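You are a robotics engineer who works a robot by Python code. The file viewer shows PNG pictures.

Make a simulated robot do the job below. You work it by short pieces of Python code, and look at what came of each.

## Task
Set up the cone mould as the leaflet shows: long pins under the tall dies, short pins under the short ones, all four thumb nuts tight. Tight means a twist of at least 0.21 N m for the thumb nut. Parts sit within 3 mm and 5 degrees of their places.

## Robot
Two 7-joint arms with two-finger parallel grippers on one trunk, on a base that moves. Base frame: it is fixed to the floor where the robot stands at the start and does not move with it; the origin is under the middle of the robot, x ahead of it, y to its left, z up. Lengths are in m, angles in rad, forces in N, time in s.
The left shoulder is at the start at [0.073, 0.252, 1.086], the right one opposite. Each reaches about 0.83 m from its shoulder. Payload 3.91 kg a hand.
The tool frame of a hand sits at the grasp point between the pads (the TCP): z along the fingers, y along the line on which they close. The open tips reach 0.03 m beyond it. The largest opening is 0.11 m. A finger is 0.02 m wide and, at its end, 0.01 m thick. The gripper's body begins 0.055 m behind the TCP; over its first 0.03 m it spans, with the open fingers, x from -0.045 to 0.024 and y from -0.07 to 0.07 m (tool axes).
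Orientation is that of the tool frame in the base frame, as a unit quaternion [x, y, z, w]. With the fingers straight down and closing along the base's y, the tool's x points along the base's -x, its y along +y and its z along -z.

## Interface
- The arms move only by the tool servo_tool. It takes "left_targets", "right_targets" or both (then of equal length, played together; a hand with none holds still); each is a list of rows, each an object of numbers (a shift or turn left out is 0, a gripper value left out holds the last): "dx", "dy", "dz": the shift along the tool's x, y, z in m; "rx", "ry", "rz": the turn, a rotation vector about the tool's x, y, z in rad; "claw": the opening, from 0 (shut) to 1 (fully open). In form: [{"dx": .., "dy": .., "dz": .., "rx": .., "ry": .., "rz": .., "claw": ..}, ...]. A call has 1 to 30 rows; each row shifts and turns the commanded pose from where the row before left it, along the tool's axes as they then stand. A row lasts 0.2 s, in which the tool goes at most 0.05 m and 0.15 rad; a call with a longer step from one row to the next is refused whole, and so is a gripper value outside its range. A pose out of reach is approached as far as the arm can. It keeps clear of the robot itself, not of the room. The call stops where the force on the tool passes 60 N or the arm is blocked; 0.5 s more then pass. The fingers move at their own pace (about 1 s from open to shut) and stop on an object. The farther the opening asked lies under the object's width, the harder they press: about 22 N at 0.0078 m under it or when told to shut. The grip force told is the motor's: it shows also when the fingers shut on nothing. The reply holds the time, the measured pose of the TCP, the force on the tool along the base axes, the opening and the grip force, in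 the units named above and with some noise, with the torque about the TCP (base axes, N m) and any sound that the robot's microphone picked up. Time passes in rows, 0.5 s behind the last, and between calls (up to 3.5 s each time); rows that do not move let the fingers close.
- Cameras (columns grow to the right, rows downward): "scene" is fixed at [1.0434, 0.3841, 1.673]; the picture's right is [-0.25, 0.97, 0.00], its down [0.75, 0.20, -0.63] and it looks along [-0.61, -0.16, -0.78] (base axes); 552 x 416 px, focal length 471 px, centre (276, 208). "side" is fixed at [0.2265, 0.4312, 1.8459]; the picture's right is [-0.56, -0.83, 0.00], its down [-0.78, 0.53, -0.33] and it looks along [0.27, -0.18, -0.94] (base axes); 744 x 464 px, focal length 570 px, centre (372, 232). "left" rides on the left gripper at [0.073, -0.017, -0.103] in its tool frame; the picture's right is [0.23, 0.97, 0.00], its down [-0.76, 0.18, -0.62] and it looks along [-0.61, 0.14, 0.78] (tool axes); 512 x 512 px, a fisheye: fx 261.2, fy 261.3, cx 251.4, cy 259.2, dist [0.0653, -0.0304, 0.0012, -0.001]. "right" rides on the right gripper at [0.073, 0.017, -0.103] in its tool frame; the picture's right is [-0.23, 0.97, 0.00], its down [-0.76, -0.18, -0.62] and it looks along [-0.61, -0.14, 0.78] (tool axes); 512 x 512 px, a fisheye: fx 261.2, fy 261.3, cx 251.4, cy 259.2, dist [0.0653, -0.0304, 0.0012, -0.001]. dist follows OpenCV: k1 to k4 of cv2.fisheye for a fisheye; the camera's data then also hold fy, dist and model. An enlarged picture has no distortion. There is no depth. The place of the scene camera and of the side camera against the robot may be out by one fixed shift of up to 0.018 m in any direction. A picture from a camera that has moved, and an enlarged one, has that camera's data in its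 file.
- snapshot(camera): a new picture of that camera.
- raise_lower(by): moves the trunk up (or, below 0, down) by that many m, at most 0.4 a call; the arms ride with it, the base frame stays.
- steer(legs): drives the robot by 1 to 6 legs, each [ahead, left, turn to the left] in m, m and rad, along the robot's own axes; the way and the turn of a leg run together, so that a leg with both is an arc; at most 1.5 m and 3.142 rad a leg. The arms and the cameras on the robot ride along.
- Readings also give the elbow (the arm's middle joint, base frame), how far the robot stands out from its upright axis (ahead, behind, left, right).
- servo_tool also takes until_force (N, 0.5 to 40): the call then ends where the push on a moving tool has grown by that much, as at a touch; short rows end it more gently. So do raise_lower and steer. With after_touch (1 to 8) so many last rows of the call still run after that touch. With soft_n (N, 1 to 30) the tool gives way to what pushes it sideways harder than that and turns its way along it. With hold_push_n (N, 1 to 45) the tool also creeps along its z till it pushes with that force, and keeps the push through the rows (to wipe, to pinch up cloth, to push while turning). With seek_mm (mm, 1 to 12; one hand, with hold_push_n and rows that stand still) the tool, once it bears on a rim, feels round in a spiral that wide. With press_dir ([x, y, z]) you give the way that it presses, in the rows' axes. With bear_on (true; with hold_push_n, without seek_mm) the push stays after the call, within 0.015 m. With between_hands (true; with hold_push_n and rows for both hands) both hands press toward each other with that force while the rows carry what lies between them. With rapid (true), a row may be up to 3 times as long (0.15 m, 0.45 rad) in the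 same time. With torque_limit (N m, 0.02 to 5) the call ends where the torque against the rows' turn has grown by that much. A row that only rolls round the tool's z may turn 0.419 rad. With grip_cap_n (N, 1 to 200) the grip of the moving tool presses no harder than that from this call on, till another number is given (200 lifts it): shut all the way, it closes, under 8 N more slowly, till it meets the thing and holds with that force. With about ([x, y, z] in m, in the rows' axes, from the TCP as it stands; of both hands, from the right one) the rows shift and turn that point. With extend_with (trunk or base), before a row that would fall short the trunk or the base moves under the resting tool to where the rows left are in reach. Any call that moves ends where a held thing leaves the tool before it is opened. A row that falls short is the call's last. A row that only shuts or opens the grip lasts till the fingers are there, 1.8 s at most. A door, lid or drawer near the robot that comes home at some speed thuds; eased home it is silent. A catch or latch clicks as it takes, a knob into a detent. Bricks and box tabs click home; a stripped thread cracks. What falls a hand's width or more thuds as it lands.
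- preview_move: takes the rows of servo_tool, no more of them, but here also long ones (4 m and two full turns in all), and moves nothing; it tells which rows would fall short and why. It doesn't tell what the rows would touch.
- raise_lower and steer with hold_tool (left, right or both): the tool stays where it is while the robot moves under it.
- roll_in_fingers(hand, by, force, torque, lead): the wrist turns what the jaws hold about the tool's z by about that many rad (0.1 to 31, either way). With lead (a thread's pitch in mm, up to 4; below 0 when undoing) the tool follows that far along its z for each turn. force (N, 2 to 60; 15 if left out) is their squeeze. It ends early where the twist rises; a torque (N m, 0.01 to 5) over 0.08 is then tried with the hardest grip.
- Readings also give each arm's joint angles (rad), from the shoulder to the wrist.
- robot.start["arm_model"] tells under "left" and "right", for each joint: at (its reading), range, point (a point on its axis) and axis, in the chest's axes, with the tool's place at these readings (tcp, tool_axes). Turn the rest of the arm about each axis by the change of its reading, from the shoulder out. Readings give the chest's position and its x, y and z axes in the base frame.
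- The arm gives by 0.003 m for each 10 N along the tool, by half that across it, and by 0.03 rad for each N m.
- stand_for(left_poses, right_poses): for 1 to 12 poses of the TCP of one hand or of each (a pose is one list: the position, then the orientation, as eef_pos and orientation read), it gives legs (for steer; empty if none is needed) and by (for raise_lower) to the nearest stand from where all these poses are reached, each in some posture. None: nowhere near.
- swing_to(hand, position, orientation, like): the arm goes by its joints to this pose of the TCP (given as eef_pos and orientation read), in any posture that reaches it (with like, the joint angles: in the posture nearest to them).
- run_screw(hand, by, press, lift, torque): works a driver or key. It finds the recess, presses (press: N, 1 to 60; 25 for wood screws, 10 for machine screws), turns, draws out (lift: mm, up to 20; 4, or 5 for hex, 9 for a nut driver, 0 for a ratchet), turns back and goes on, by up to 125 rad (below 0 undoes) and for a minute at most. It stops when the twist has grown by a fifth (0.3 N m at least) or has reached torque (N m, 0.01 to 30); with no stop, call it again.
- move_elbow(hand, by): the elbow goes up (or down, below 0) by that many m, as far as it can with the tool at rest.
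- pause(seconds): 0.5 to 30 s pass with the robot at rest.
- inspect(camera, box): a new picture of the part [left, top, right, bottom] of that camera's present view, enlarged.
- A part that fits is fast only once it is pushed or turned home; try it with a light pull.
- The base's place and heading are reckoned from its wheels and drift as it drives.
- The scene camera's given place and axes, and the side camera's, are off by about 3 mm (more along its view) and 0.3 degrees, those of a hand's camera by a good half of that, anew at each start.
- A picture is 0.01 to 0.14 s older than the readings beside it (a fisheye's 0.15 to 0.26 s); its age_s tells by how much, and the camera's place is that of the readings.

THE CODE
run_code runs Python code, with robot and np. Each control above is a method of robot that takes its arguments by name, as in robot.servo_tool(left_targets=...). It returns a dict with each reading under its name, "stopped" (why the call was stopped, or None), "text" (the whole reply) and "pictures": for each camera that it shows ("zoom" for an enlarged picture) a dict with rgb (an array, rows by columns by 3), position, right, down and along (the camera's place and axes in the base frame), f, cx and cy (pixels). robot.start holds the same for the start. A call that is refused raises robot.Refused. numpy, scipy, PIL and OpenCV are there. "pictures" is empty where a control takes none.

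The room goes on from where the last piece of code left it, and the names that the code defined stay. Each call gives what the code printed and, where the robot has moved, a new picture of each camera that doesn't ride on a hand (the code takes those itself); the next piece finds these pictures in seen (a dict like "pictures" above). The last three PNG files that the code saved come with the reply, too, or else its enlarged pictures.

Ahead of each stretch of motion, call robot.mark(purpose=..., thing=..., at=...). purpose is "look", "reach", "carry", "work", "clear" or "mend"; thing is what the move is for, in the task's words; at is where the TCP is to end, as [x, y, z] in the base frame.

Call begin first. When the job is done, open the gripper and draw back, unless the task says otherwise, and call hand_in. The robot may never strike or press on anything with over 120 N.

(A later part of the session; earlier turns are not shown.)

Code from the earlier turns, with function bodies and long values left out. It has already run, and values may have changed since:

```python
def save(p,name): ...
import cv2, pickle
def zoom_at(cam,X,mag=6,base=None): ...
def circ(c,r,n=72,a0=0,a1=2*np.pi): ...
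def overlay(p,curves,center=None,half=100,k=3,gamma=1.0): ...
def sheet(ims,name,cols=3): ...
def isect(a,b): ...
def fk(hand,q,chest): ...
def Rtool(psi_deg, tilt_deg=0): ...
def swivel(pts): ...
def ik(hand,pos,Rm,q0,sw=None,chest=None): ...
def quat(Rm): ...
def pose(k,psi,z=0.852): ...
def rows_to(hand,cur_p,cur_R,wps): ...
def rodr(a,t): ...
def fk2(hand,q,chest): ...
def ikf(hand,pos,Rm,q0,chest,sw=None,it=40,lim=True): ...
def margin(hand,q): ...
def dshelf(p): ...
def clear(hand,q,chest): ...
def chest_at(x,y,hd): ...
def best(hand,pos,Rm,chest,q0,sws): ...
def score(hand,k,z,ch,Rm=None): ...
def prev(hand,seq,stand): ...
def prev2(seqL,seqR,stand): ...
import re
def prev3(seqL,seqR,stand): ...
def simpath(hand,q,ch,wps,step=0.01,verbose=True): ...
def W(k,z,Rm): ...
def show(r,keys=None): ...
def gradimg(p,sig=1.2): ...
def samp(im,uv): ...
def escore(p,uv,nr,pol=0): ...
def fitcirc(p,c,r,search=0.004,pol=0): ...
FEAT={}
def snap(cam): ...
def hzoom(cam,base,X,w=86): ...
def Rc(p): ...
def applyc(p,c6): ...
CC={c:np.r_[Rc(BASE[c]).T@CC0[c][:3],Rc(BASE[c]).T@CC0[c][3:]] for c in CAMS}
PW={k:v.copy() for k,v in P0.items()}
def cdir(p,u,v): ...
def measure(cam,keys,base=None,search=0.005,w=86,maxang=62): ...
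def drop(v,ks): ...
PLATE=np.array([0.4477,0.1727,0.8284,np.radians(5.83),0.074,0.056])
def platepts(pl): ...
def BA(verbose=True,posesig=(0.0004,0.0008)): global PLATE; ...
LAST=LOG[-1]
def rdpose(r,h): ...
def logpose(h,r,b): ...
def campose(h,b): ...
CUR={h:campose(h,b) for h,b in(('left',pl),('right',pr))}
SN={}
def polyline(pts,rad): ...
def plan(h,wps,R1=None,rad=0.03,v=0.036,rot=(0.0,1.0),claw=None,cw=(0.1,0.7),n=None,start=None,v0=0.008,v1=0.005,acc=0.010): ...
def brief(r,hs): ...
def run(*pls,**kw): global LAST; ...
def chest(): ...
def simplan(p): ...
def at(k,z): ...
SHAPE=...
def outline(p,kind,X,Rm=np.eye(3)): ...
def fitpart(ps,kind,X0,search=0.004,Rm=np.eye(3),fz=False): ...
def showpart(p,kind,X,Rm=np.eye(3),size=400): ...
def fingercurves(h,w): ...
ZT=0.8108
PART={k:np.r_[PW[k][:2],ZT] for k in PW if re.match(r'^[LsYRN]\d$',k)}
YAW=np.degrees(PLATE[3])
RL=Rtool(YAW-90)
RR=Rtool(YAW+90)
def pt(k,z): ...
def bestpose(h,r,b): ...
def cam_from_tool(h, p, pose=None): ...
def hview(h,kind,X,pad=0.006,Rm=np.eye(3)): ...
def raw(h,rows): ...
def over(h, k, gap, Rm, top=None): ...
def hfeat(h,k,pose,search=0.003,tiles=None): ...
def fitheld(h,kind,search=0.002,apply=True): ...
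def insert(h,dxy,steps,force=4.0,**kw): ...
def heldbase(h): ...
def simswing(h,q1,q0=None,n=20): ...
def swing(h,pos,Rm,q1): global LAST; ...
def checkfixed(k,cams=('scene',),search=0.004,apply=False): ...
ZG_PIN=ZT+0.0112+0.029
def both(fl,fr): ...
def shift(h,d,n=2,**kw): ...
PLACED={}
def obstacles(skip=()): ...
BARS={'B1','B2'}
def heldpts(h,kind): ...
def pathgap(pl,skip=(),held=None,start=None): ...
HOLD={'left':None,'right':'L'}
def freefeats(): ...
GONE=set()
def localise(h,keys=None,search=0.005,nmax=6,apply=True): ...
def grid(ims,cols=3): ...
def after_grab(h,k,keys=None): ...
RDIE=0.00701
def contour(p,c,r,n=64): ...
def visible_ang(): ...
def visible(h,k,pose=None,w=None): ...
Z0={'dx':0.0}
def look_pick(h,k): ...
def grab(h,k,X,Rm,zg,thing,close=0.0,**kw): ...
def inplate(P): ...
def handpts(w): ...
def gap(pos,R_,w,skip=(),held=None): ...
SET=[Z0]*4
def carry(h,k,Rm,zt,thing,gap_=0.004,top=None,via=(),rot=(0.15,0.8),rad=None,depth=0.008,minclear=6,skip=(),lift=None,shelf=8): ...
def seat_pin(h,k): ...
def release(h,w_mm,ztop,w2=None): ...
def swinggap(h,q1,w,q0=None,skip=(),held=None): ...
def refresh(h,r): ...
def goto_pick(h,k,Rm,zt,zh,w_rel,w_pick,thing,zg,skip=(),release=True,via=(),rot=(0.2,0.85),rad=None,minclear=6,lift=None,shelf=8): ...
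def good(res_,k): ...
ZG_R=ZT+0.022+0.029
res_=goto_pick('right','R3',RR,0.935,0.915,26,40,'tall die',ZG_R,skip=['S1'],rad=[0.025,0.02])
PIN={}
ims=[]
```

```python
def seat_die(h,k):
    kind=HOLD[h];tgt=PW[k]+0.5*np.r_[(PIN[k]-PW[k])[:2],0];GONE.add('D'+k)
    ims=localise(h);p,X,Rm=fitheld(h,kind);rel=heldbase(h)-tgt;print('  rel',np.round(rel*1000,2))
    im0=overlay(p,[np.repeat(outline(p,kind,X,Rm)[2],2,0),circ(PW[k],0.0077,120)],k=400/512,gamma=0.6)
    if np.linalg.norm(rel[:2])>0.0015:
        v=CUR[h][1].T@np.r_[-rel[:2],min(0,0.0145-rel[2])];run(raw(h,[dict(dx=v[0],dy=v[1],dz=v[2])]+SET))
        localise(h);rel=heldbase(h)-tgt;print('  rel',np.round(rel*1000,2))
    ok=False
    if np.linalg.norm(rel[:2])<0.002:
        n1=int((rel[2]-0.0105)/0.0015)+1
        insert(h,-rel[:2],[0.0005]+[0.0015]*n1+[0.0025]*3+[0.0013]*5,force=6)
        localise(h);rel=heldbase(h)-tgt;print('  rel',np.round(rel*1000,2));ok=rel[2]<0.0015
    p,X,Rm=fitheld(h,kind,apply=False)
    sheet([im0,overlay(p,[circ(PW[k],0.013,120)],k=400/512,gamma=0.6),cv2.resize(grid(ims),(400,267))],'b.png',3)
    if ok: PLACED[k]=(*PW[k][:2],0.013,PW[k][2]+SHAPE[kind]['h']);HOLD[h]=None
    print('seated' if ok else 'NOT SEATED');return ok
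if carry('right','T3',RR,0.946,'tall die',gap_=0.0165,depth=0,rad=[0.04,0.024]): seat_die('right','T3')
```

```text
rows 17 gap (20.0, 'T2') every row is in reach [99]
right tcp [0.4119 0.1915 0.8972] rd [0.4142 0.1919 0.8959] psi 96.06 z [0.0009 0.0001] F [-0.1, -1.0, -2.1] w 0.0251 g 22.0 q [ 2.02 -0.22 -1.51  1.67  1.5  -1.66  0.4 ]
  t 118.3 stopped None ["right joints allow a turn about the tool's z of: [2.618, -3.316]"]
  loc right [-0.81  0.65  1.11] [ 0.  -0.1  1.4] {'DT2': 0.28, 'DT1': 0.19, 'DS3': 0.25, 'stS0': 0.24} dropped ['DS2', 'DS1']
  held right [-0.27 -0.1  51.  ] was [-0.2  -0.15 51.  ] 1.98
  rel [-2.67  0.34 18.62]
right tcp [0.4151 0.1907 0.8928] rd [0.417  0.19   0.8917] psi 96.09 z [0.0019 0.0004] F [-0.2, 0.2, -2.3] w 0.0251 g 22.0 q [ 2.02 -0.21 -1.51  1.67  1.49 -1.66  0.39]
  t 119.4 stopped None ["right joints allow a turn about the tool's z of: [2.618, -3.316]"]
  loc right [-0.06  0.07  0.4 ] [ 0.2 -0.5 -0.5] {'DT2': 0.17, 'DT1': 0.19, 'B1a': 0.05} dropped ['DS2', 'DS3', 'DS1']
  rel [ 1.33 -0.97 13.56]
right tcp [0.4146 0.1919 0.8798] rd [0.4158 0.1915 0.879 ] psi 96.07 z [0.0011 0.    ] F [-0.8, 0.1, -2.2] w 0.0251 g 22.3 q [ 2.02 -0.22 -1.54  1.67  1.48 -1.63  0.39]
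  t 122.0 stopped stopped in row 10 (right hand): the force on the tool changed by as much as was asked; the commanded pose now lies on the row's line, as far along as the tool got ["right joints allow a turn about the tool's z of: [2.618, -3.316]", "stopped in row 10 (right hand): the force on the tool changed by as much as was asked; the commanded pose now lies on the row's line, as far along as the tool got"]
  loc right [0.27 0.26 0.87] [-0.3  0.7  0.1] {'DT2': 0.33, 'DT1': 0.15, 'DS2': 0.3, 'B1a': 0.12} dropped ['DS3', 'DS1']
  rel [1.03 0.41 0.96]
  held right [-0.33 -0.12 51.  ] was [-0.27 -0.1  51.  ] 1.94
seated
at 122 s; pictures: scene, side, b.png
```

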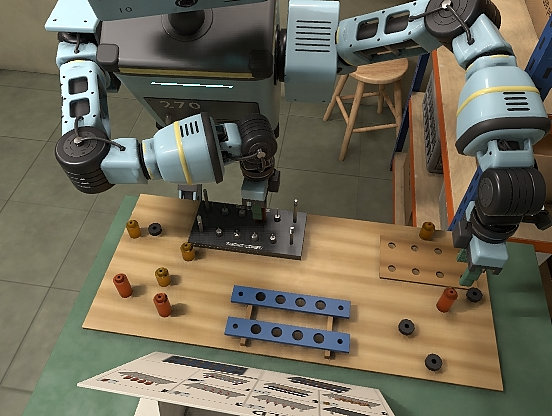

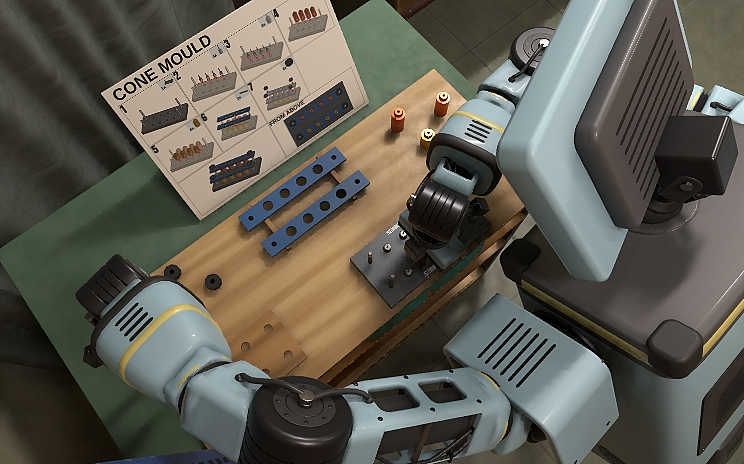

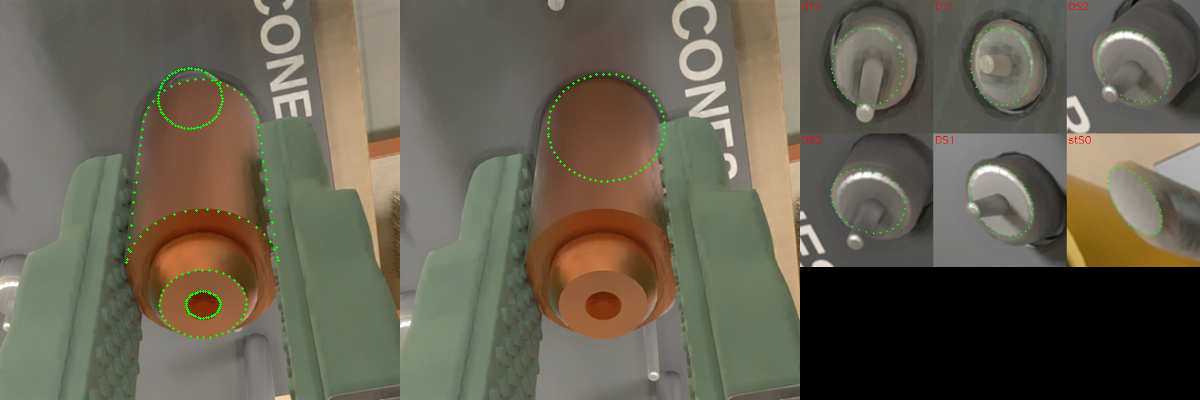

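```python
_loc=localise
def localise(h,keys=None,search=0.004,nmax=6,apply=True):
    ks=[k for k in (keys or freefeats()) if visible(h,k)];g=[k for k in ks if not re.match(r'^D[TS]',k)]
    return _loc(h,g if len(g)>=3 else ks,search,nmax,apply) if ks else []
def freefeats():
    ks=[k for k in FEAT if k in PART or k[0]=='W' or (k[:2]=='st' and k not in PLACED) or (re.match(r'^[TS]\d$',k) and k not in PLACED) or (k[0]=='B' and k[:2] in BARS) or k[0] in 'DE']
    return [k for k in ks if k not in GONE]
def verify_die(k,cams=('scene','side')):
    kind='R' if k[0]=='T' else 'Y';X0=PW[k].copy();ps=[applyc(zoom_at(c,X0+[0,0,.03]),CC[c]) for c in cams]
    X,q_=fitpart(ps,kind,X0,search=0.002,fz=len(cams)>1);print('  die',k,np.round((X-X0)*1000,2),round(q_,2))
    PW['E'+k]=np.r_[X[:2],PLATE[2]+SHAPE[kind]['h']-0.0002];FEAT['E'+k]=(RDIE,0)
    return [showpart(p,kind,X,size=300) for p in ps]
res_=goto_pick('right','R2',RR,0.94,0.915,40,40,'tall die',ZG_R,skip=['T3'],rad=[0.012,0.02])
sheet(verify_die('T3'),'b.png',2)
```

```text
rows 20 gap (16.7, 'R2') every row is in reach [99]
right tcp [0.6802 0.0719 0.9148] rd [0.6817 0.071  0.9136] psi 96.62 z [ 0.0002 -0.0004] F [0.7, -0.4, -0.2] w 0.0398 g 0.0 q [ 2.04  0.18 -1.42  1.31  1.47 -1.69 -0.37]
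  t 126.3 stopped None ["right joints allow a turn about the tool's z of: [3.491, -2.618]"]
  loc right [-0.13  0.59  0.38] [ 0.   0.  -0.1] {'R1': 0.02, 'Y2': 0.03, 'Y3': 0.02} dropped []
  seen R2 [-0.37 -0.31  0.  ] 2.02
  die T3 [ 1.36  0.97 -0.28] 2.24
at 126 s; pictures: scene, side, a.png, b.png
```

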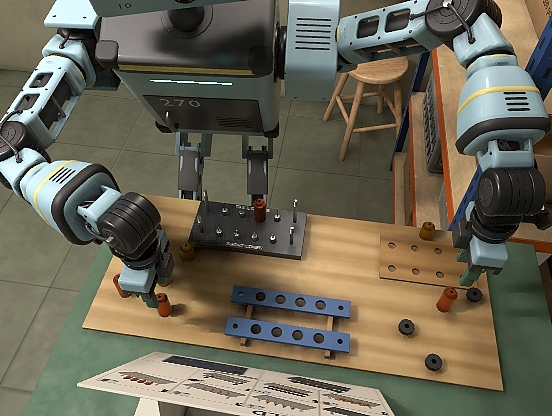

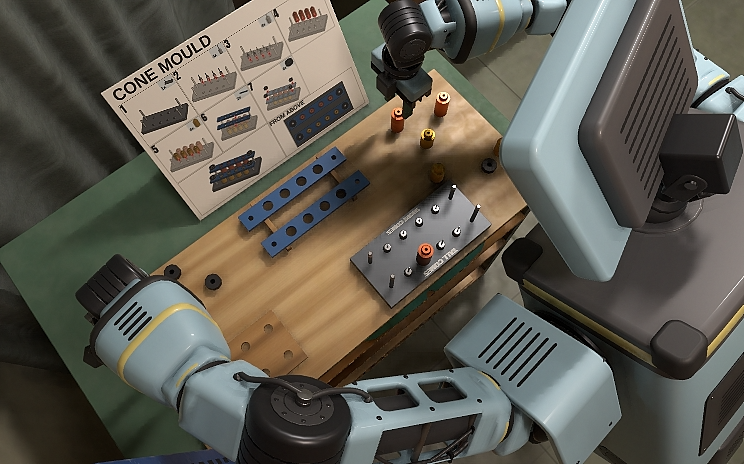

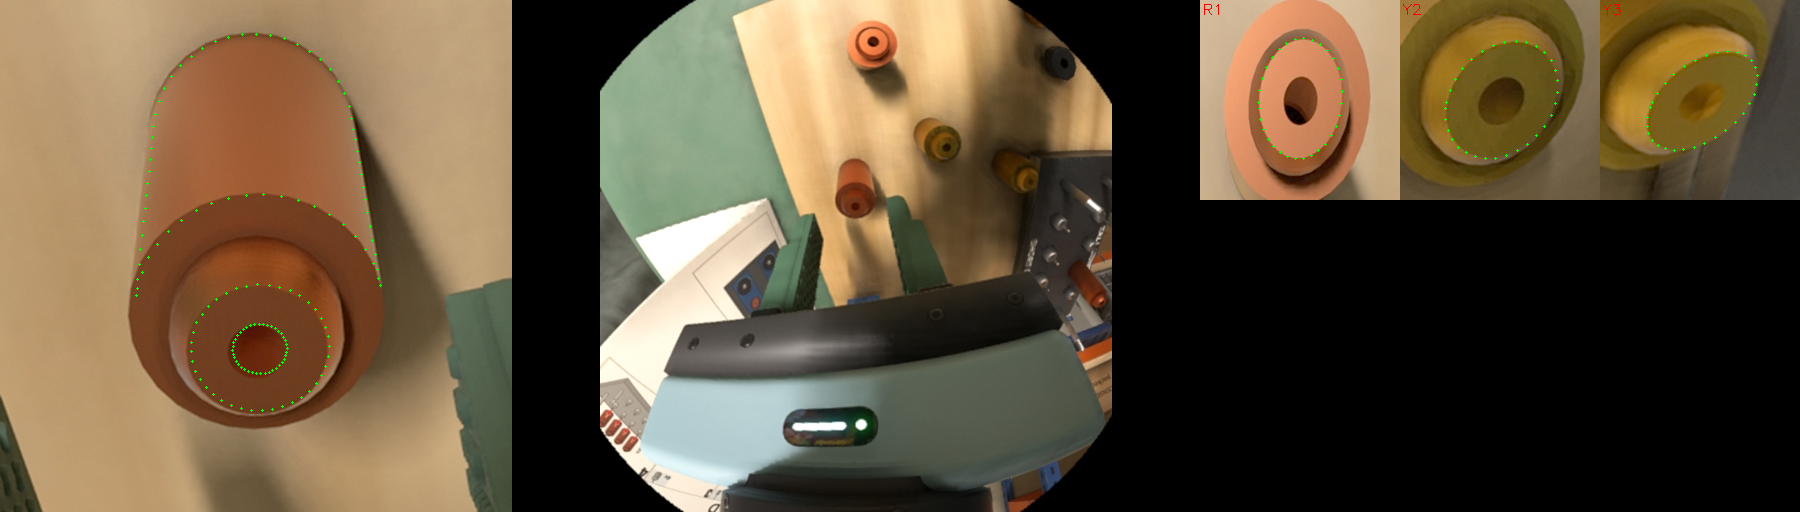

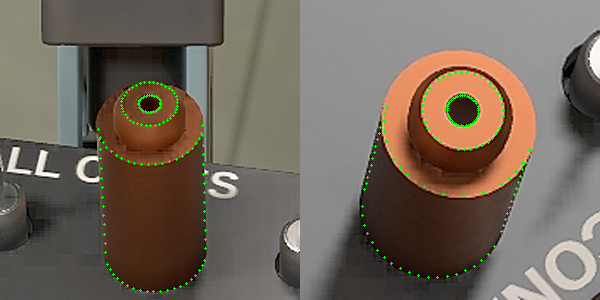

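```python
refresh('left',LAST);res_L=look_pick('left','R4')
def grab(h,k,X,Rm,zg,thing,close=0.0,v=0.016,**kw):
    p0=CUR[h][0];e=np.r_[X[:2],X[2]+0]+Rm@[0,0,-(zg-X[2])]
    pl=plan(h,[e+(p0[2]-e[2])*0.7/(-Rm[2,2])*(-Rm[:,2]),e],Rm,rad=0.006,v=v,acc=0.005 if v<0.02 else 0.009,v1=0.003)
    cm=simplan(pl)[1] if h=='left' else np.array([99]);print('  gap',pathgap(pl,[k]),cm);rows=pl['rows']+[Z0,{'claw':close}]
    assert cm.min()>10
    robot.mark(purpose='reach',thing=thing,at=list(e));run(raw(h,rows),**kw)
    return after_grab(h,k)
if good(res_L,'R4'): grab('left','R4',res_L[0],RL,ZG_R,'tall die',v=0.03)
```

```text
loc left [-0.05  0.17 -0.42] [-0.3  1.1  1.3] {'N2': 0.26, 'W24': 0.1, 'W23': 0.06, 'W22': 0.12, 'N4': 0.14, 'W14': 0.1} dropped []
  seen R4 [ 0.1  -0.04  0.  ] 2.42
  gap (36.4, 'N2') [ 38.  23.  28. 140. 127.]
left tcp [0.5234 0.6089 0.8618] rd [0.5253 0.6087 0.8628] psi -83.65 z [-0.0004  0.0032] F [-0.7, -0.2, 0.0] w 0.027 g 21.6 q [-0.28  2.27  0.13  1.41  2.29 -0.96 -1.7 ]
  elbow [0.2747, 0.5244, 1.2097] clear [ 33.  18.  25. 144. 130.]
  t 128.8 stopped None ["left joints allow a turn about the tool's z of: [1.396, -5.061]"]
  loc left [ 0.73  0.83 -0.03] [-0.1  0.2  0.8] {'N2': 0.23, 'W24': 0.13, 'W23': 0.14, 'W22': 0.03, 'W14': 0.21, 'W13': 0.02} dropped []
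  held left [-0.99 -0.41 50.95] was [ 0.   -0.   50.95] 2.61
at 129 s; pictures: scene, side, a.png
```

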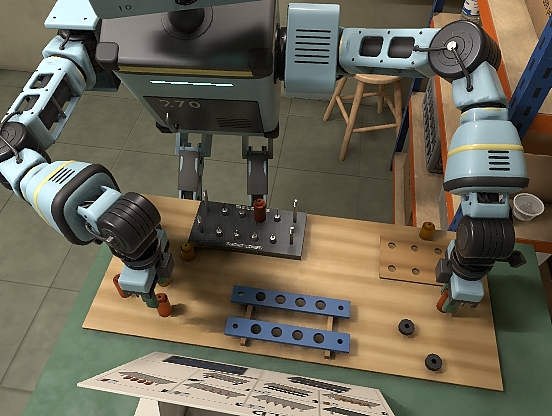

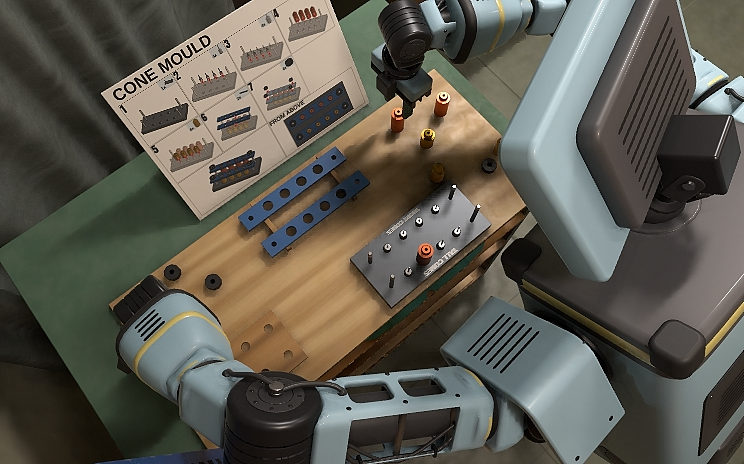

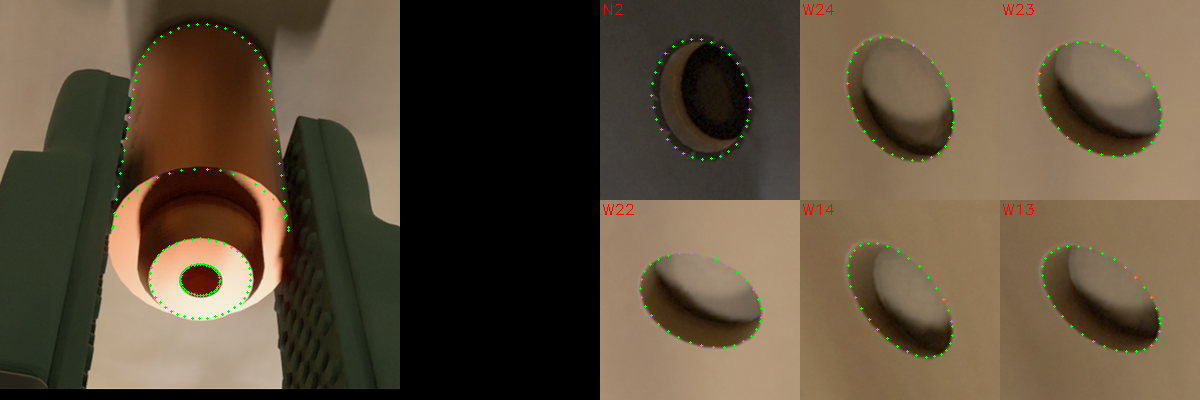

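```python
if carry('left','T4',RL,0.967,'tall die',gap_=0.0165,depth=0,lift=0.885,via=[np.r_[0.475,0.36,0.967]],rad=[0.015,0.06,0.03]): seat_die('left','T4')
```

```text
rows 22 gap (14.0, 'T3') every row is in reach [ 33.  18.  23. 142. 126.]
left tcp [0.4068 0.2313 0.8975] rd [0.4089 0.2311 0.8981] psi -83.60 z [-0.0042 -0.0035] F [0.1, -0.4, -1.7] w 0.027 g 21.8 q [-0.36  2.4   0.85  2.49  1.71 -1.06 -0.12]
  elbow [0.3172, 0.4929, 1.2334] clear [ 72.  57. 177. 344. 302.]
  t 133.3 stopped None ["left joints allow a turn about the tool's z of: [2.793, -3.142]"]
  loc left [ 0.18  1.03 -0.42] [-0.  -0.1  0.3] {'stT5': 0.06, 'stS5': 0.07, 'B1a': 0.05, 'B2a': 0.07} dropped []
  held left [-0.99 -0.36 50.95] was [-0.99 -0.41 50.95] 2.24
  rel [-2.26 -0.7  17.45]
left tcp [0.4082 0.2327 0.8944] rd [0.4101 0.2331 0.8944] psi -83.70 z [-0.0047 -0.0029] F [-0.2, 0.8, -2.4] w 0.027 g 22.0 q [-0.37  2.4   0.85  2.49  1.7  -1.06 -0.12]
  elbow [0.3172, 0.4881, 1.2308] clear [ 73.  58. 178. 345. 302.]
  t 134.4 stopped None ["left joints allow a turn about the tool's z of: [2.793, -3.142]"]
  loc left [0.97 0.19 0.04] [ 0.2 -0.3  1.5] {'stT5': 0.05, 'stS5': 0.11, 'B1a': 0.02, 'B2a': 0.09} dropped []
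  rel [-0.12 -0.09 14.84]
left tcp [0.4104 0.2327 0.8805] rd [0.4117 0.2309 0.8808] psi -83.59 z [-0.0047 -0.0027] F [-0.4, 0.2, -2.2] w 0.027 g 22.3 q [-0.46  2.38  0.88  2.48  1.63 -1.09 -0.09]
  elbow [0.3292, 0.4944, 1.2084] clear [ 66.  51. 173. 343. 301.]
  t 137.4 stopped stopped in row 12 (left hand): the force on the tool changed by as much as was asked; the commanded pose now lies on the row's line, as far along as the tool got ["left joints allow a turn about the tool's z of: [2.793, -3.142]", "stopped in row 12 (left hand): the force on the tool changed by as much as was asked; the commanded pose now lies on the row's line, as far along as the tool got"]
  loc left [ 0.1   0.02 -0.91] [-0.2 -0.2 -0.3] {'stT5': 0.04, 'stS5': 0.04, 'B1a': 0.02, 'B2a': 0.01} dropped []
  rel [ 1.26 -0.28 -0.04]
  held left [-1.   -0.41 50.95] was [-0.99 -0.36 50.95] 2.23
seated
at 137 s; pictures: scene, side, b.png
```

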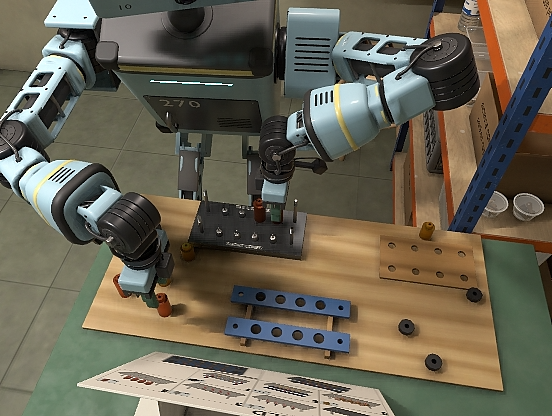

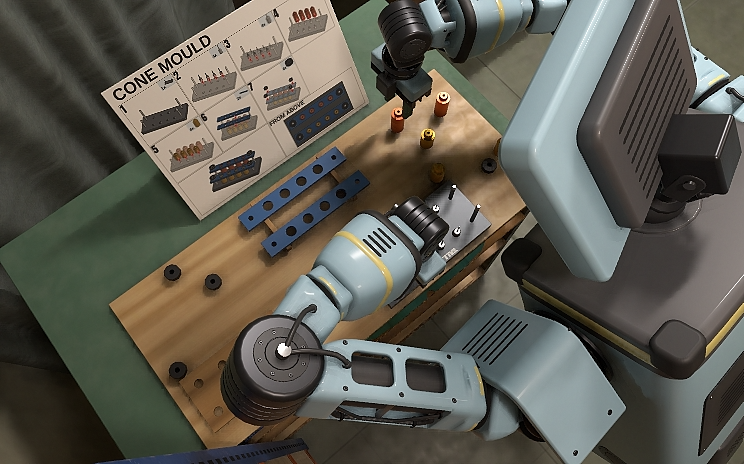

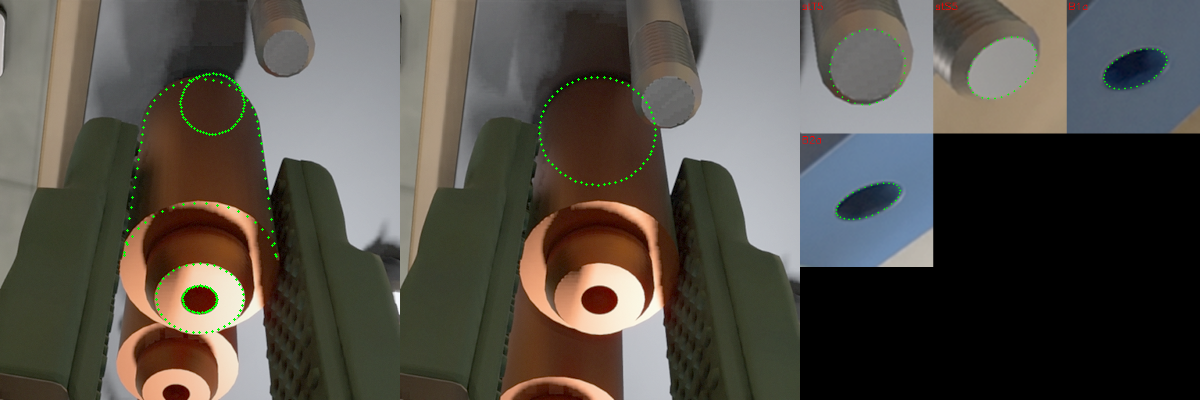

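```python
SHOFF=np.array([-0.005,0.0005])
print(PART['Y4'])
ZG_Y=ZT+0.014+0.029
for psi,tl in [(YAW+90,0),(YAW+90,-8),(YAW-90,15),(YAW-90,22),(-110,12),(-110,18),(-120,18),(-135,15),(YAW,0),(20,0)]:
    Rm=Rtool(psi,tl);pos=PART['Y4']+[0,0,0.016]-Rm[:,2]*0.029;out=[]
    for sw in(35,25,15,5,-5):
        q,e=ikf('left',pos,Rm,np.array([0.3,2.2,-0.3,1.9,2.6,-0.6,-1.9 if psi<0 else (1.2 if psi>50 else 0)]),chest(),sw,lim=False)
        out.append((sw,np.round(q,2),round(e*1000,1),clear('left',q,chest())))
    print(round(psi),tl)
    for o in out[1:4]: print('    ',*o)
```

```text
[0.3526 0.5617 0.8108]
96 0
     25 [ 0.26  2.36 -0.58  2.06  2.22 -0.56  1.48] 0.0 [46. 31. 11. 15. 24.]
     15 [ 0.15  2.48 -0.6   2.06  2.5  -0.45  1.25] 0.1 [72. 57. 16. 15. 24.]
     5 [ 0.05  2.6  -0.64  2.06  2.9  -0.38  0.9 ] 0.0 [99. 84. 22. 15. 24.]
96 -8
     25 [ 0.24  2.39 -0.53  2.15  1.86 -0.54  1.86] 0.0 [53. 38. 37. 44. 36.]
     15 [ 0.14  2.51 -0.56  2.15  2.05 -0.4   1.73] 0.0 [80. 65. 43. 44. 36.]
     5 [ 0.05  2.64 -0.6   2.15  2.41 -0.27  1.43] 0.1 [110.  95.  49.  44.  36.]
-84 15
     25 [ 0.21  2.4  -0.48  2.22  1.57 -0.59 -0.96] 0.0 [56. 41. 58. 69.  4.]
     15 [ 0.12  2.54 -0.51  2.22  1.64 -0.43 -0.97] 0.1 [86. 71. 65. 69.  4.]
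     5 [ 0.03  2.67 -0.55  2.22  1.77 -0.27 -1.03] 0.1 [118. 103.  72.  69.   4.]
-84 22
     25 [ 0.16  2.41 -0.42  2.28  1.34 -0.69 -0.69] 0.0 [59. 44. 72. 94. 21.]
     15 [ 0.08  2.55 -0.45  2.28  1.35 -0.53 -0.63] 0.1 [91. 76. 86. 94. 21.]
     5 [-0.    2.69 -0.5   2.28  1.33 -0.37 -0.55] 0.0 [125. 110.  95.  94.  21.]
-110 12
     25 [ 0.29  2.39 -0.59  2.23  1.58 -0.46 -1.49] 0.0 [53. 38. 45. 50. 21.]
     15 [ 0.18  2.51 -0.6   2.23  1.67 -0.3  -1.51] 0.0 [80. 65. 51. 50. 21.]
     5 [ 0.08  2.64 -0.63  2.23  1.89 -0.14 -1.67] 0.1 [110.  95.  57.  50.  21.]
-110 18
     25 [ 0.28  2.39 -0.58  2.3   1.22 -0.5  -1.13] 0.0 [53. 38. 60. 70. 16.]
     15 [ 0.17  2.52 -0.59  2.3   1.14 -0.35 -0.98] 0.0 [82. 67. 67. 70. 16.]
     5 [ 0.07  2.65 -0.62  2.3   0.9  -0.21 -0.67] 0.0 [112.  97.  74.  70.  16.]
-120 18
     25 [ 0.32  2.38 -0.63  2.31  1.16 -0.44 -1.28] 0.1 [52. 37. 55. 64. 25.]
     15 [ 0.2   2.51 -0.64  2.31  1.02 -0.29 -1.07] 0.0 [78. 63. 62. 64. 25.]
     5 [ 0.09  2.63 -0.66  2.31  3.74  0.17 -3.71] 0.1 [108.  93.  68.  64.  25.]
-135 15
     25 [ 0.36  2.37 -0.69  2.27  1.39 -0.34 -1.79] 0.0 [50. 35. 40. 45. 10.]
     15 [ 0.23  2.49 -0.69  2.27  1.32 -0.18 -1.66] 0.1 [75. 60. 46. 45. 10.]
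     5 [ 0.11  2.61 -0.71  2.27  3.49  0.04 -3.76] 0.3 [102.  87.  51.  45.  10.]
6 0
     25 [ 0.26  2.36 -0.58  2.06  2.22 -0.56 -0.09] 0.0 [46. 31. 11. 15.  0.]
     15 [ 0.15  2.48 -0.6   2.06  2.5  -0.45 -0.32] 0.0 [72. 57. 16. 15.  0.]
     5 [ 0.05  2.6  -0.64  2.06  2.9  -0.38 -0.67] 0.0 [99. 84. 22. 15.  0.]
20 0
     25 [ 0.26  2.36 -0.58  2.06  2.22 -0.55  0.14] 0.1 [46. 31. 11. 15.  9.]
     15 [ 0.15  2.48 -0.6   2.06  2.5  -0.45 -0.09] 0.0 [72. 57. 16. 15.  9.]
     5 [ 0.05  2.6  -0.64  2.06  2.91 -0.38 -0.44] 0.0 [99. 84. 22. 15.  9.]
at 137 s; pictures: none, as the robot has not moved
```

```python
robot.mark(purpose='clear',thing='tall die',at=list(np.r_[CUR['left'][0][:2],0.96]))
release('left',40,0.96)
R_Y4=Rtool(-110,12)
def y4pose(back): return PART['Y4']+[0,0,0.024]-R_Y4[:,2]*(0.019+back)
for back in(0.06,0.09):
  for sw in(28,22):
    q1,e=ikf('left',y4pose(back),R_Y4,np.array([0.3,2.4,-0.6,2.2,1.6,-0.46,-1.5]),chest(),sw,lim=False);o=simswing('left',q1)
    q2_=q1
    for b_ in np.linspace(back,0,8): q2_,_=ikf('left',y4pose(b_),R_Y4,q2_,chest())
    print(back,sw,np.round(q1,2),'minz',o[:,2].min().round(3),o[:,4:].min(0),swinggap('left',q1,0.04),'down',np.round(q2_,2),clear('left',q2_,chest()))
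print(o[::2])
sheet(verify_die('T4',('scene',))+checkfixed('Y4'),'b.png',2)
```

```text
left tcp [0.4096 0.2342 0.9612] rd [0.4102 0.2339 0.9607] psi -83.66 z [-0.0038 -0.0033] F [-0.2, -0.2, 0.1] w 0.0398 g 0.1 q [-0.26  2.33  1.    2.46  1.94 -1.22 -0.23]
  elbow [0.2865, 0.4997, 1.2476] clear [ 58.  43. 165. 344. 301.]
  t 139.4 stopped None ["left joints allow a turn about the tool's z of: [2.793, -3.316]"]
0.06 28 [ 0.48  2.48 -0.61  2.28  1.84 -0.56 -1.71] minz 0.907 [58. 43. 58. 60. 17.] (2.8, 'stT5') down [ 0.25  2.42 -0.59  2.22  1.6  -0.42 -1.5 ] [58. 43. 45. 49. 22.]
0.06 22 [ 0.41  2.55 -0.62  2.28  1.93 -0.46 -1.78] minz 0.898 [58. 43. 62. 60. 17.] (5.4, 'stT5') down [ 0.13  2.55 -0.61  2.22  1.72 -0.24 -1.54] [89. 74. 51. 49. 22.]
0.09 28 [ 0.55  2.55 -0.61  2.29  1.98 -0.6  -1.83] minz 0.923 [58. 43. 67. 65. 16.] (8.8, 'stT5') down [ 0.18  2.49 -0.6   2.22  1.66 -0.32 -1.51] [76. 61. 49. 49. 22.]
0.09 22 [ 0.48  2.62 -0.62  2.29  2.08 -0.51 -1.91] minz 0.914 [58. 43. 70. 65. 16.] (11.0, 'stT5') down [ 0.13  2.55 -0.61  2.22  1.72 -0.24 -1.55] [90. 75. 51. 49. 22.]
[[  0.411    0.2345   0.9623   0.3849  58.      43.     165.     344.     301.    ]
 [  0.4118   0.2502   0.9479   2.4832  64.      49.     164.     333.     285.    ]
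 [  0.4127   0.2702   0.9355   4.2071  70.      55.     161.     318.     266.    ]
 [  0.413    0.2943   0.9256   5.3002  75.      60.     157.     298.     244.    ]
 [  0.4124   0.3222   0.9184   5.7843  81.      66.     151.     273.     219.    ]
 [  0.4101   0.3537   0.9144   5.7703  86.      71.     143.     244.     191.    ]
 [  0.4054   0.3882   0.9137   5.5344  91.      76.     135.     212.     161.    ]
 [  0.3974   0.425    0.9163   5.6233  97.      82.     126.     177.     127.    ]
 [  0.3852   0.4633   0.9221   6.6845 103.      88.     118.     139.      91.    ]
 [  0.368    0.5022   0.9306   8.8995 109.      94.      96.     101.      53.    ]
 [  0.3449   0.5404   0.9414  12.0023 116.     101.      70.      65.      16.    ]]
  die T4 [ 0.83 -0.04  0.  ] 1.67
  fixed Y4 [-0.07 -0.07  0.  ] 2.14
at 139 s; pictures: scene, side, b.png
```

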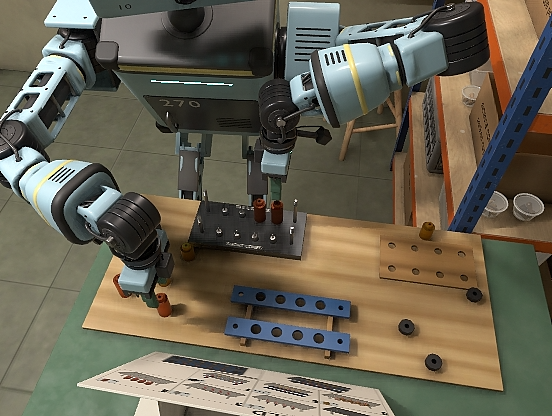

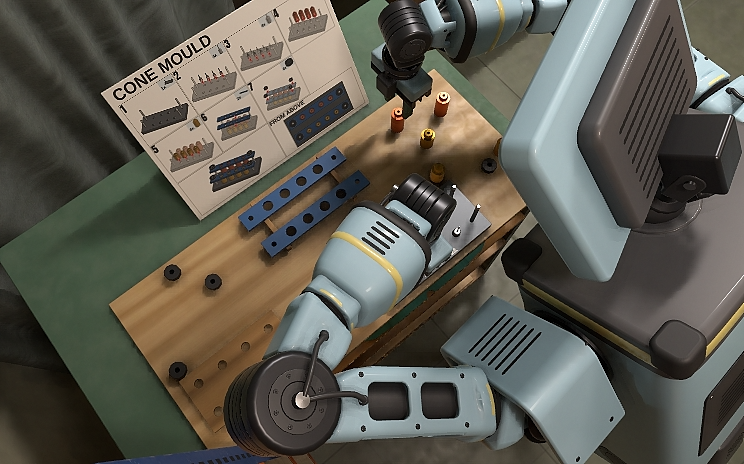

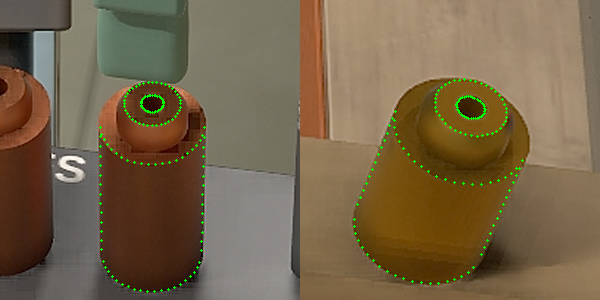

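```python
pos,R_=CUR['left'];ims=[]
def boxcurves(pos,R_,xs,ys,zs):
    cv=[];s=np.linspace(0,1,24)[:,None];C_=[np.array([x,y,z]) for x in xs for y in ys for z in zs]
    for i in range(8):
        for j in range(i):
            if (C_[i]!=C_[j]).sum()==1: cv.append(pos+(C_[i]+s*(C_[j]-C_[i]))@R_.T)
    return cv
for c in('scene','side'):
    X=pos+R_@[0.06,-0.01,-0.10];z=applyc(zoom_at(c,X,mag=5),CC[c]);ims.append(overlay(z,boxcurves(pos,R_,(.05,.10),(-.04,.04),(-.09,-.13)),X,half=200,k=2,gamma=0.7))
sheet(ims,'a.png',2)
```

```text
at 139 s; pictures: a.png
```

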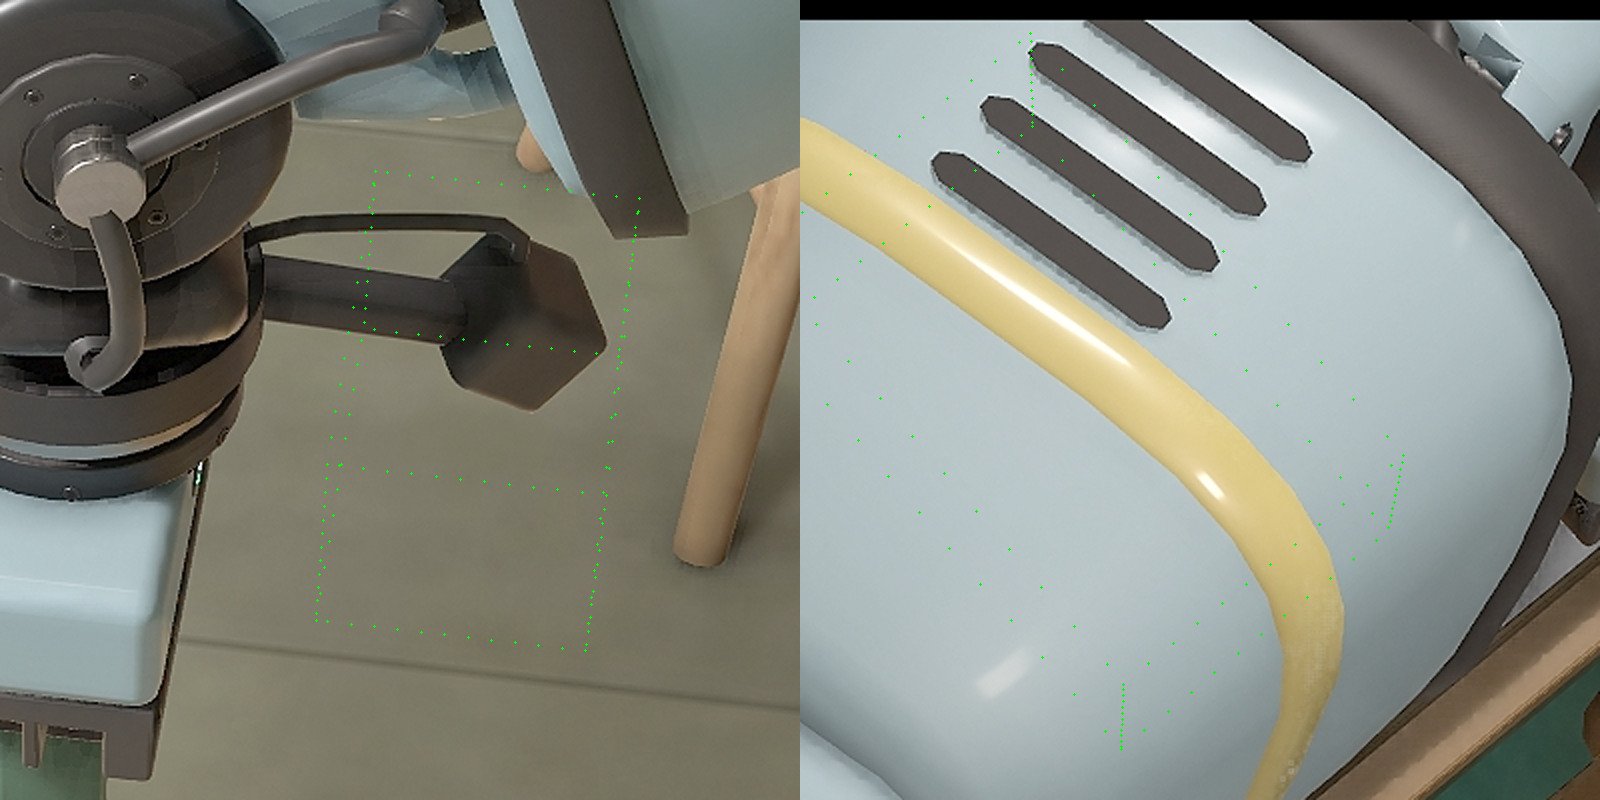

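```python
pl=plan('left',[np.r_[0.415,0.315,0.962]],v0=0.015,v1=0.015)
qq,cm=simplan(pl);print(qq,cm)
q1,e=ikf('left',y4pose(0.06),R_Y4,np.array([0.3,2.4,-0.6,2.2,1.6,-0.46,-1.5]),chest(),29,lim=False)
o=simswing('left',q1,qq);g=swinggap('left',q1,0.04,qq);print(np.round(q1,2),o[:,2].min(),o[:,4:].min(0),g)
if cm.min()>15 and g[0]>12:
    robot.mark(purpose='reach',thing='short die',at=list(y4pose(0)))
    run(pl);o=simswing('left',q1);print(o[:,2].min(),o[:,4:].min(0),swinggap('left',q1,0.04))
    if o[:,4:].min()>12: swing('left',y4pose(0.06),R_Y4,q1);save(SN['left'],'a.png')
```

```text
[-0.2   2.05  0.89  2.41  1.88 -1.37 -0.49] [  3. -12.  96. 267. 222.]
[ 0.49  2.47 -0.61  2.28  1.82 -0.57 -1.71] 0.8985851136381668 [  4. -11.  58.  60.  17.] (27.7, 'Y4')
at 139 s; pictures: none, as the robot has not moved
```

```python
for zl in(0.975,0.99):
  pl=plan('left',[np.r_[CUR['left'][0][:2]+[0.01,0],zl]],v0=0.015,v1=0.015);qq,cm=simplan(pl)
  for back in(0.06,0.09):
    q1,e=ikf('left',y4pose(back),R_Y4,np.array([0.3,2.4,-0.6,2.2,1.6,-0.46,-1.5]),chest(),31,lim=False)
    o=simswing('left',q1,qq);print(zl,qq,cm,back,np.round(q1,2),o[:,2].min().round(3),o[:,4:].min(0),swinggap('left',q1,0.04,qq))
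for back in(0.09,0.12,0.15):
  for sw in(31,35):
    q1,e=ikf('left',y4pose(back),R_Y4,np.array([0.3,2.4,-0.6,2.2,1.6,-0.46,-1.5]),chest(),sw,lim=False)
    o=simswing('left',q1);print(back,sw,np.round(q1,2),o[:,2].min().round(3),o[:,4:].min(0),swinggap('left',q1,0.04))
```

```text
0.975 [-0.25  2.33  1.02  2.42  1.98 -1.24 -0.26] [ 59.  44. 165. 345. 302.] 0.06 [ 0.51  2.44 -0.6   2.28  1.8  -0.6  -1.69] 0.912 [59. 44. 56. 60. 17.] (13.7, 'stT5')
0.975 [-0.25  2.33  1.02  2.42  1.98 -1.24 -0.26] [ 59.  44. 165. 345. 302.] 0.09 [ 0.58  2.51 -0.6   2.29  1.93 -0.64 -1.8 ] 0.932 [59. 44. 65. 65. 16.] (17.4, 'stT5')
0.99 [-0.22  2.33  1.04  2.4   2.03 -1.27 -0.29] [ 58.  43. 165. 344. 301.] 0.06 [ 0.51  2.44 -0.6   2.28  1.8  -0.6  -1.69] 0.912 [60. 45. 56. 60. 17.] (24.1, 'stT5')
0.99 [-0.22  2.33  1.04  2.4   2.03 -1.27 -0.29] [ 58.  43. 165. 344. 301.] 0.09 [ 0.58  2.51 -0.6   2.29  1.93 -0.64 -1.8 ] 0.937 [60. 45. 65. 65. 16.] (28.0, 'stT5')
0.09 31 [ 0.58  2.51 -0.6   2.29  1.93 -0.64 -1.8 ] 0.928 [58. 43. 65. 65. 16.] (10.1, 'stT5')
0.09 35 [ 0.62  2.46 -0.59  2.29  1.88 -0.7  -1.76] 0.934 [58. 43. 62. 65. 16.] (13.1, 'stT5')
0.12 31 [ 0.64  2.57 -0.59  2.29  2.06 -0.69 -1.9 ] 0.939 [58. 43. 73. 71. 16.] (15.5, 'stT5')
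0.12 35 [ 0.68  2.52 -0.58  2.29  2.   -0.75 -1.85] 0.944 [58. 43. 71. 71. 16.] (17.8, 'stT5')
0.15 31 [ 0.7   2.63 -0.57  2.29  2.18 -0.75 -1.98] 0.947 [58. 43. 81. 76. 17.] (20.8, 'stT5')
0.15 35 [ 0.74  2.58 -0.56  2.29  2.12 -0.8  -1.93] 0.952 [58. 43. 79. 76. 17.] (22.4, 'stT5')
at 139 s; pictures: none, as the robot has not moved
```

```python
pl=plan('left',[np.r_[CUR['left'][0][:2]+[0.008,0],0.99]],v0=0.015,v1=0.015)
robot.mark(purpose='reach',thing='short die',at=list(y4pose(0)))
run(pl)
q1,e=ikf('left',y4pose(0.06),R_Y4,np.array([0.3,2.4,-0.6,2.2,1.6,-0.46,-1.5]),chest(),30,lim=False)
o=simswing('left',q1);g=swinggap('left',q1,0.04);print(np.round(q1,2),o[:,2].min(),o[:,4:].min(0),g)
if o[:,4:].min()>12 and g[0]>15: swing('left',y4pose(0.06),R_Y4,q1);save(SN['left'],'a.png')
```

```text
left tcp [0.4184 0.2325 0.9904] rd [0.4207 0.2317 0.9904] psi -83.66 z [-0.0046 -0.0029] F [0.0, -0.1, 0.9] w 0.0398 g 0.1 q [-0.23  2.33  1.06  2.4   2.03 -1.28 -0.28]
  elbow [0.2807, 0.499, 1.254] clear [ 59.  44. 165. 347. 303.]
  t 140.4 stopped None ["left joints allow a turn about the tool's z of: [2.793, -3.491]"]
code46:10: RuntimeWarning: invalid value encountered in arccos
  q=q0+s*(q1-q0);t,R_,pts,_=fk2(h,q,chest());out.append(np.r_[t,np.degrees(np.arccos(-R_[2,2])),clear(h,q,chest())])
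[ 0.5   2.46 -0.61  2.28  1.81 -0.59 -1.7 ] 0.9120738982332888 [59. 44. 57. 60. 17.] (23.3, 'stT5')
left tcp [0.3451 0.5464 0.9122] rd [0.3468 0.5456 0.912 ] psi -109.77 z [0.0714 0.1951] F [0.6, -0.3, 0.3] w 0.0398 g 0.1 q [ 0.55  2.41 -0.61  2.27  1.78 -0.65 -1.68]
  elbow [0.1227, 0.4772, 1.322] clear [63. 48. 53. 58. 15.]
  t 144.1 stopped None []
at 144 s; pictures: scene, side, a.png
```

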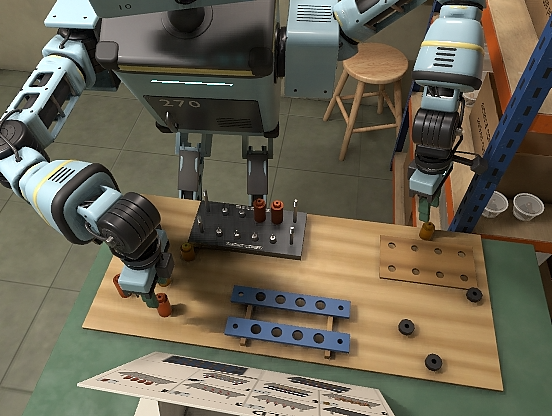

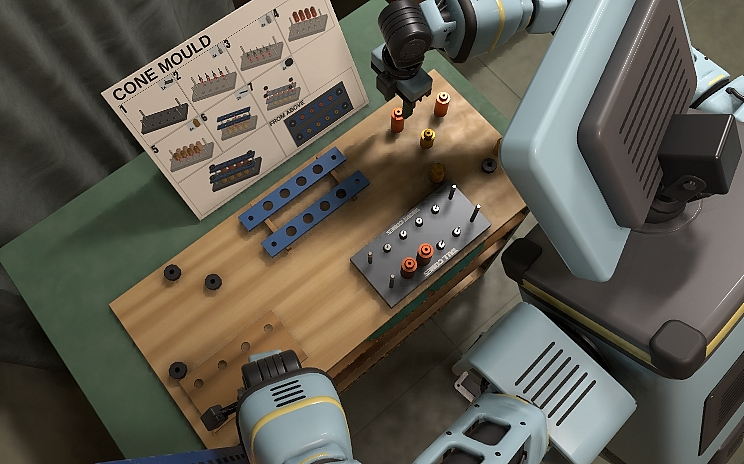

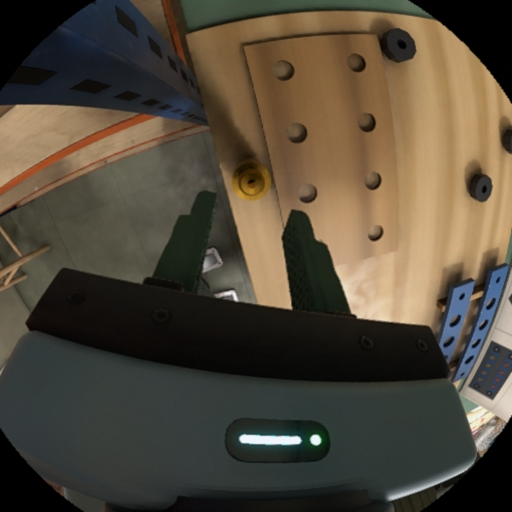

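```python
refresh('right',LAST);res_=look_pick('right','R2')
if good(res_,'R2'):
    grab('right','R2',res_[0],RR,ZG_R,'tall die')
    if 0.023<LAST['right_gripper_width']<0.028 and carry('right','T2',RR,0.946,'tall die',gap_=0.0165,depth=0,rad=[0.04,0.024]): seat_die('right','T2')
```

```text
loc right [0.05 0.16 0.24] [0.  0.  0.1] {'R1': 0.02, 'Y2': 0.05, 'Y3': 0.03} dropped []
  seen R2 [ 0.17 -0.34  0.  ] 2.02
  gap (19.8, 'Y2') [99]
right tcp [0.6792 0.0709 0.8615] rd [0.6812 0.0691 0.8608] psi 96.59 z [-0.0006 -0.0007] F [-0.2, 0.2, 0.2] w 0.0247 g 22.5 q [ 1.97  0.18 -1.47  1.32  1.42 -1.61 -0.37]
  t 146.2 stopped None ["right joints allow a turn about the tool's z of: [3.491, -2.618]"]
  loc right [-0.11 -0.39 -0.36] [-0.3 -0.3  0.5] {'Y2': 0.07, 'Y3': 0.1, 'DS1': 0.09} dropped []
  held right [-0.74  0.46 50.36] was [ 0.    0.   50.36] 2.18
rows 19 gap (14.0, 'T3') every row is in reach [99]
right tcp [0.4202 0.1553 0.8959] rd [0.4219 0.1544 0.8962] psi 96.04 z [-0.0027 -0.0005] F [0.4, -0.6, -2.7] w 0.0247 g 21.9 q [ 2.01 -0.11 -1.49  1.81  1.5  -1.68  0.43]
  t 150.1 stopped None ["right joints allow a turn about the tool's z of: [2.618, -3.316]"]
  loc right [-0.17 -0.38  0.01] [ 0.4 -0.4  0.9] {'stT0': 0.08, 'stS0': 0.19, 'Y3': 0.12, 'B1a': 0.02, 'B2a': 0.03} dropped []
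  held right [-0.98 -0.04 50.36] was [-0.74  0.46 50.36] 2.0
  rel [ 2.23  4.09 16.9 ]
right tcp [0.4174 0.1513 0.893 ] rd [0.4188 0.1499 0.8916] psi 96.00 z [-0.0026  0.0003] F [0.3, -1.1, -1.5] w 0.0247 g 21.9 q [ 2.   -0.1  -1.5   1.83  1.49 -1.68  0.44]
  t 151.2 stopped None ["right joints allow a turn about the tool's z of: [2.618, -3.316]"]
  loc right [-0.16 -0.45  0.16] [-0.  -0.2  1. ] {'stT0': 0.05, 'stS0': 0.15, 'Y3': 0.14, 'B1a': 0.03, 'B2a': 0.03} dropped []
  rel [-0.62  0.1  14.15]
right tcp [0.4168 0.1498 0.8796] rd [0.4186 0.1496 0.8793] psi 96.08 z [-0.0033 -0.0014] F [-0.3, 0.2, -2.3] w 0.0247 g 22.2 q [ 1.98 -0.1  -1.53  1.83  1.47 -1.65  0.44]
  t 154.0 stopped stopped in row 11 (right hand): the force on the tool changed by as much as was asked; the commanded pose now lies on the row's line, as far along as the tool got ["right joints allow a turn about the tool's z of: [2.618, -3.316]", "stopped in row 11 (right hand): the force on the tool changed by as much as was asked; the commanded pose now lies on the row's line, as far along as the tool got"]
  loc right [ 0.68 -0.26  0.13] [ 0.5 -0.7  0.1] {'stT0': 0.07, 'stS0': 0.13, 'Y3': 0.06, 'B1a': 0.01, 'B2a': 0.06} dropped []
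  rel [-0.32 -1.3   0.74]
  held right [-1.09 -0.11 50.36] was [-0.98 -0.04 50.36] 1.9
seated
at 154 s; pictures: scene, side, a.png, b.png
```

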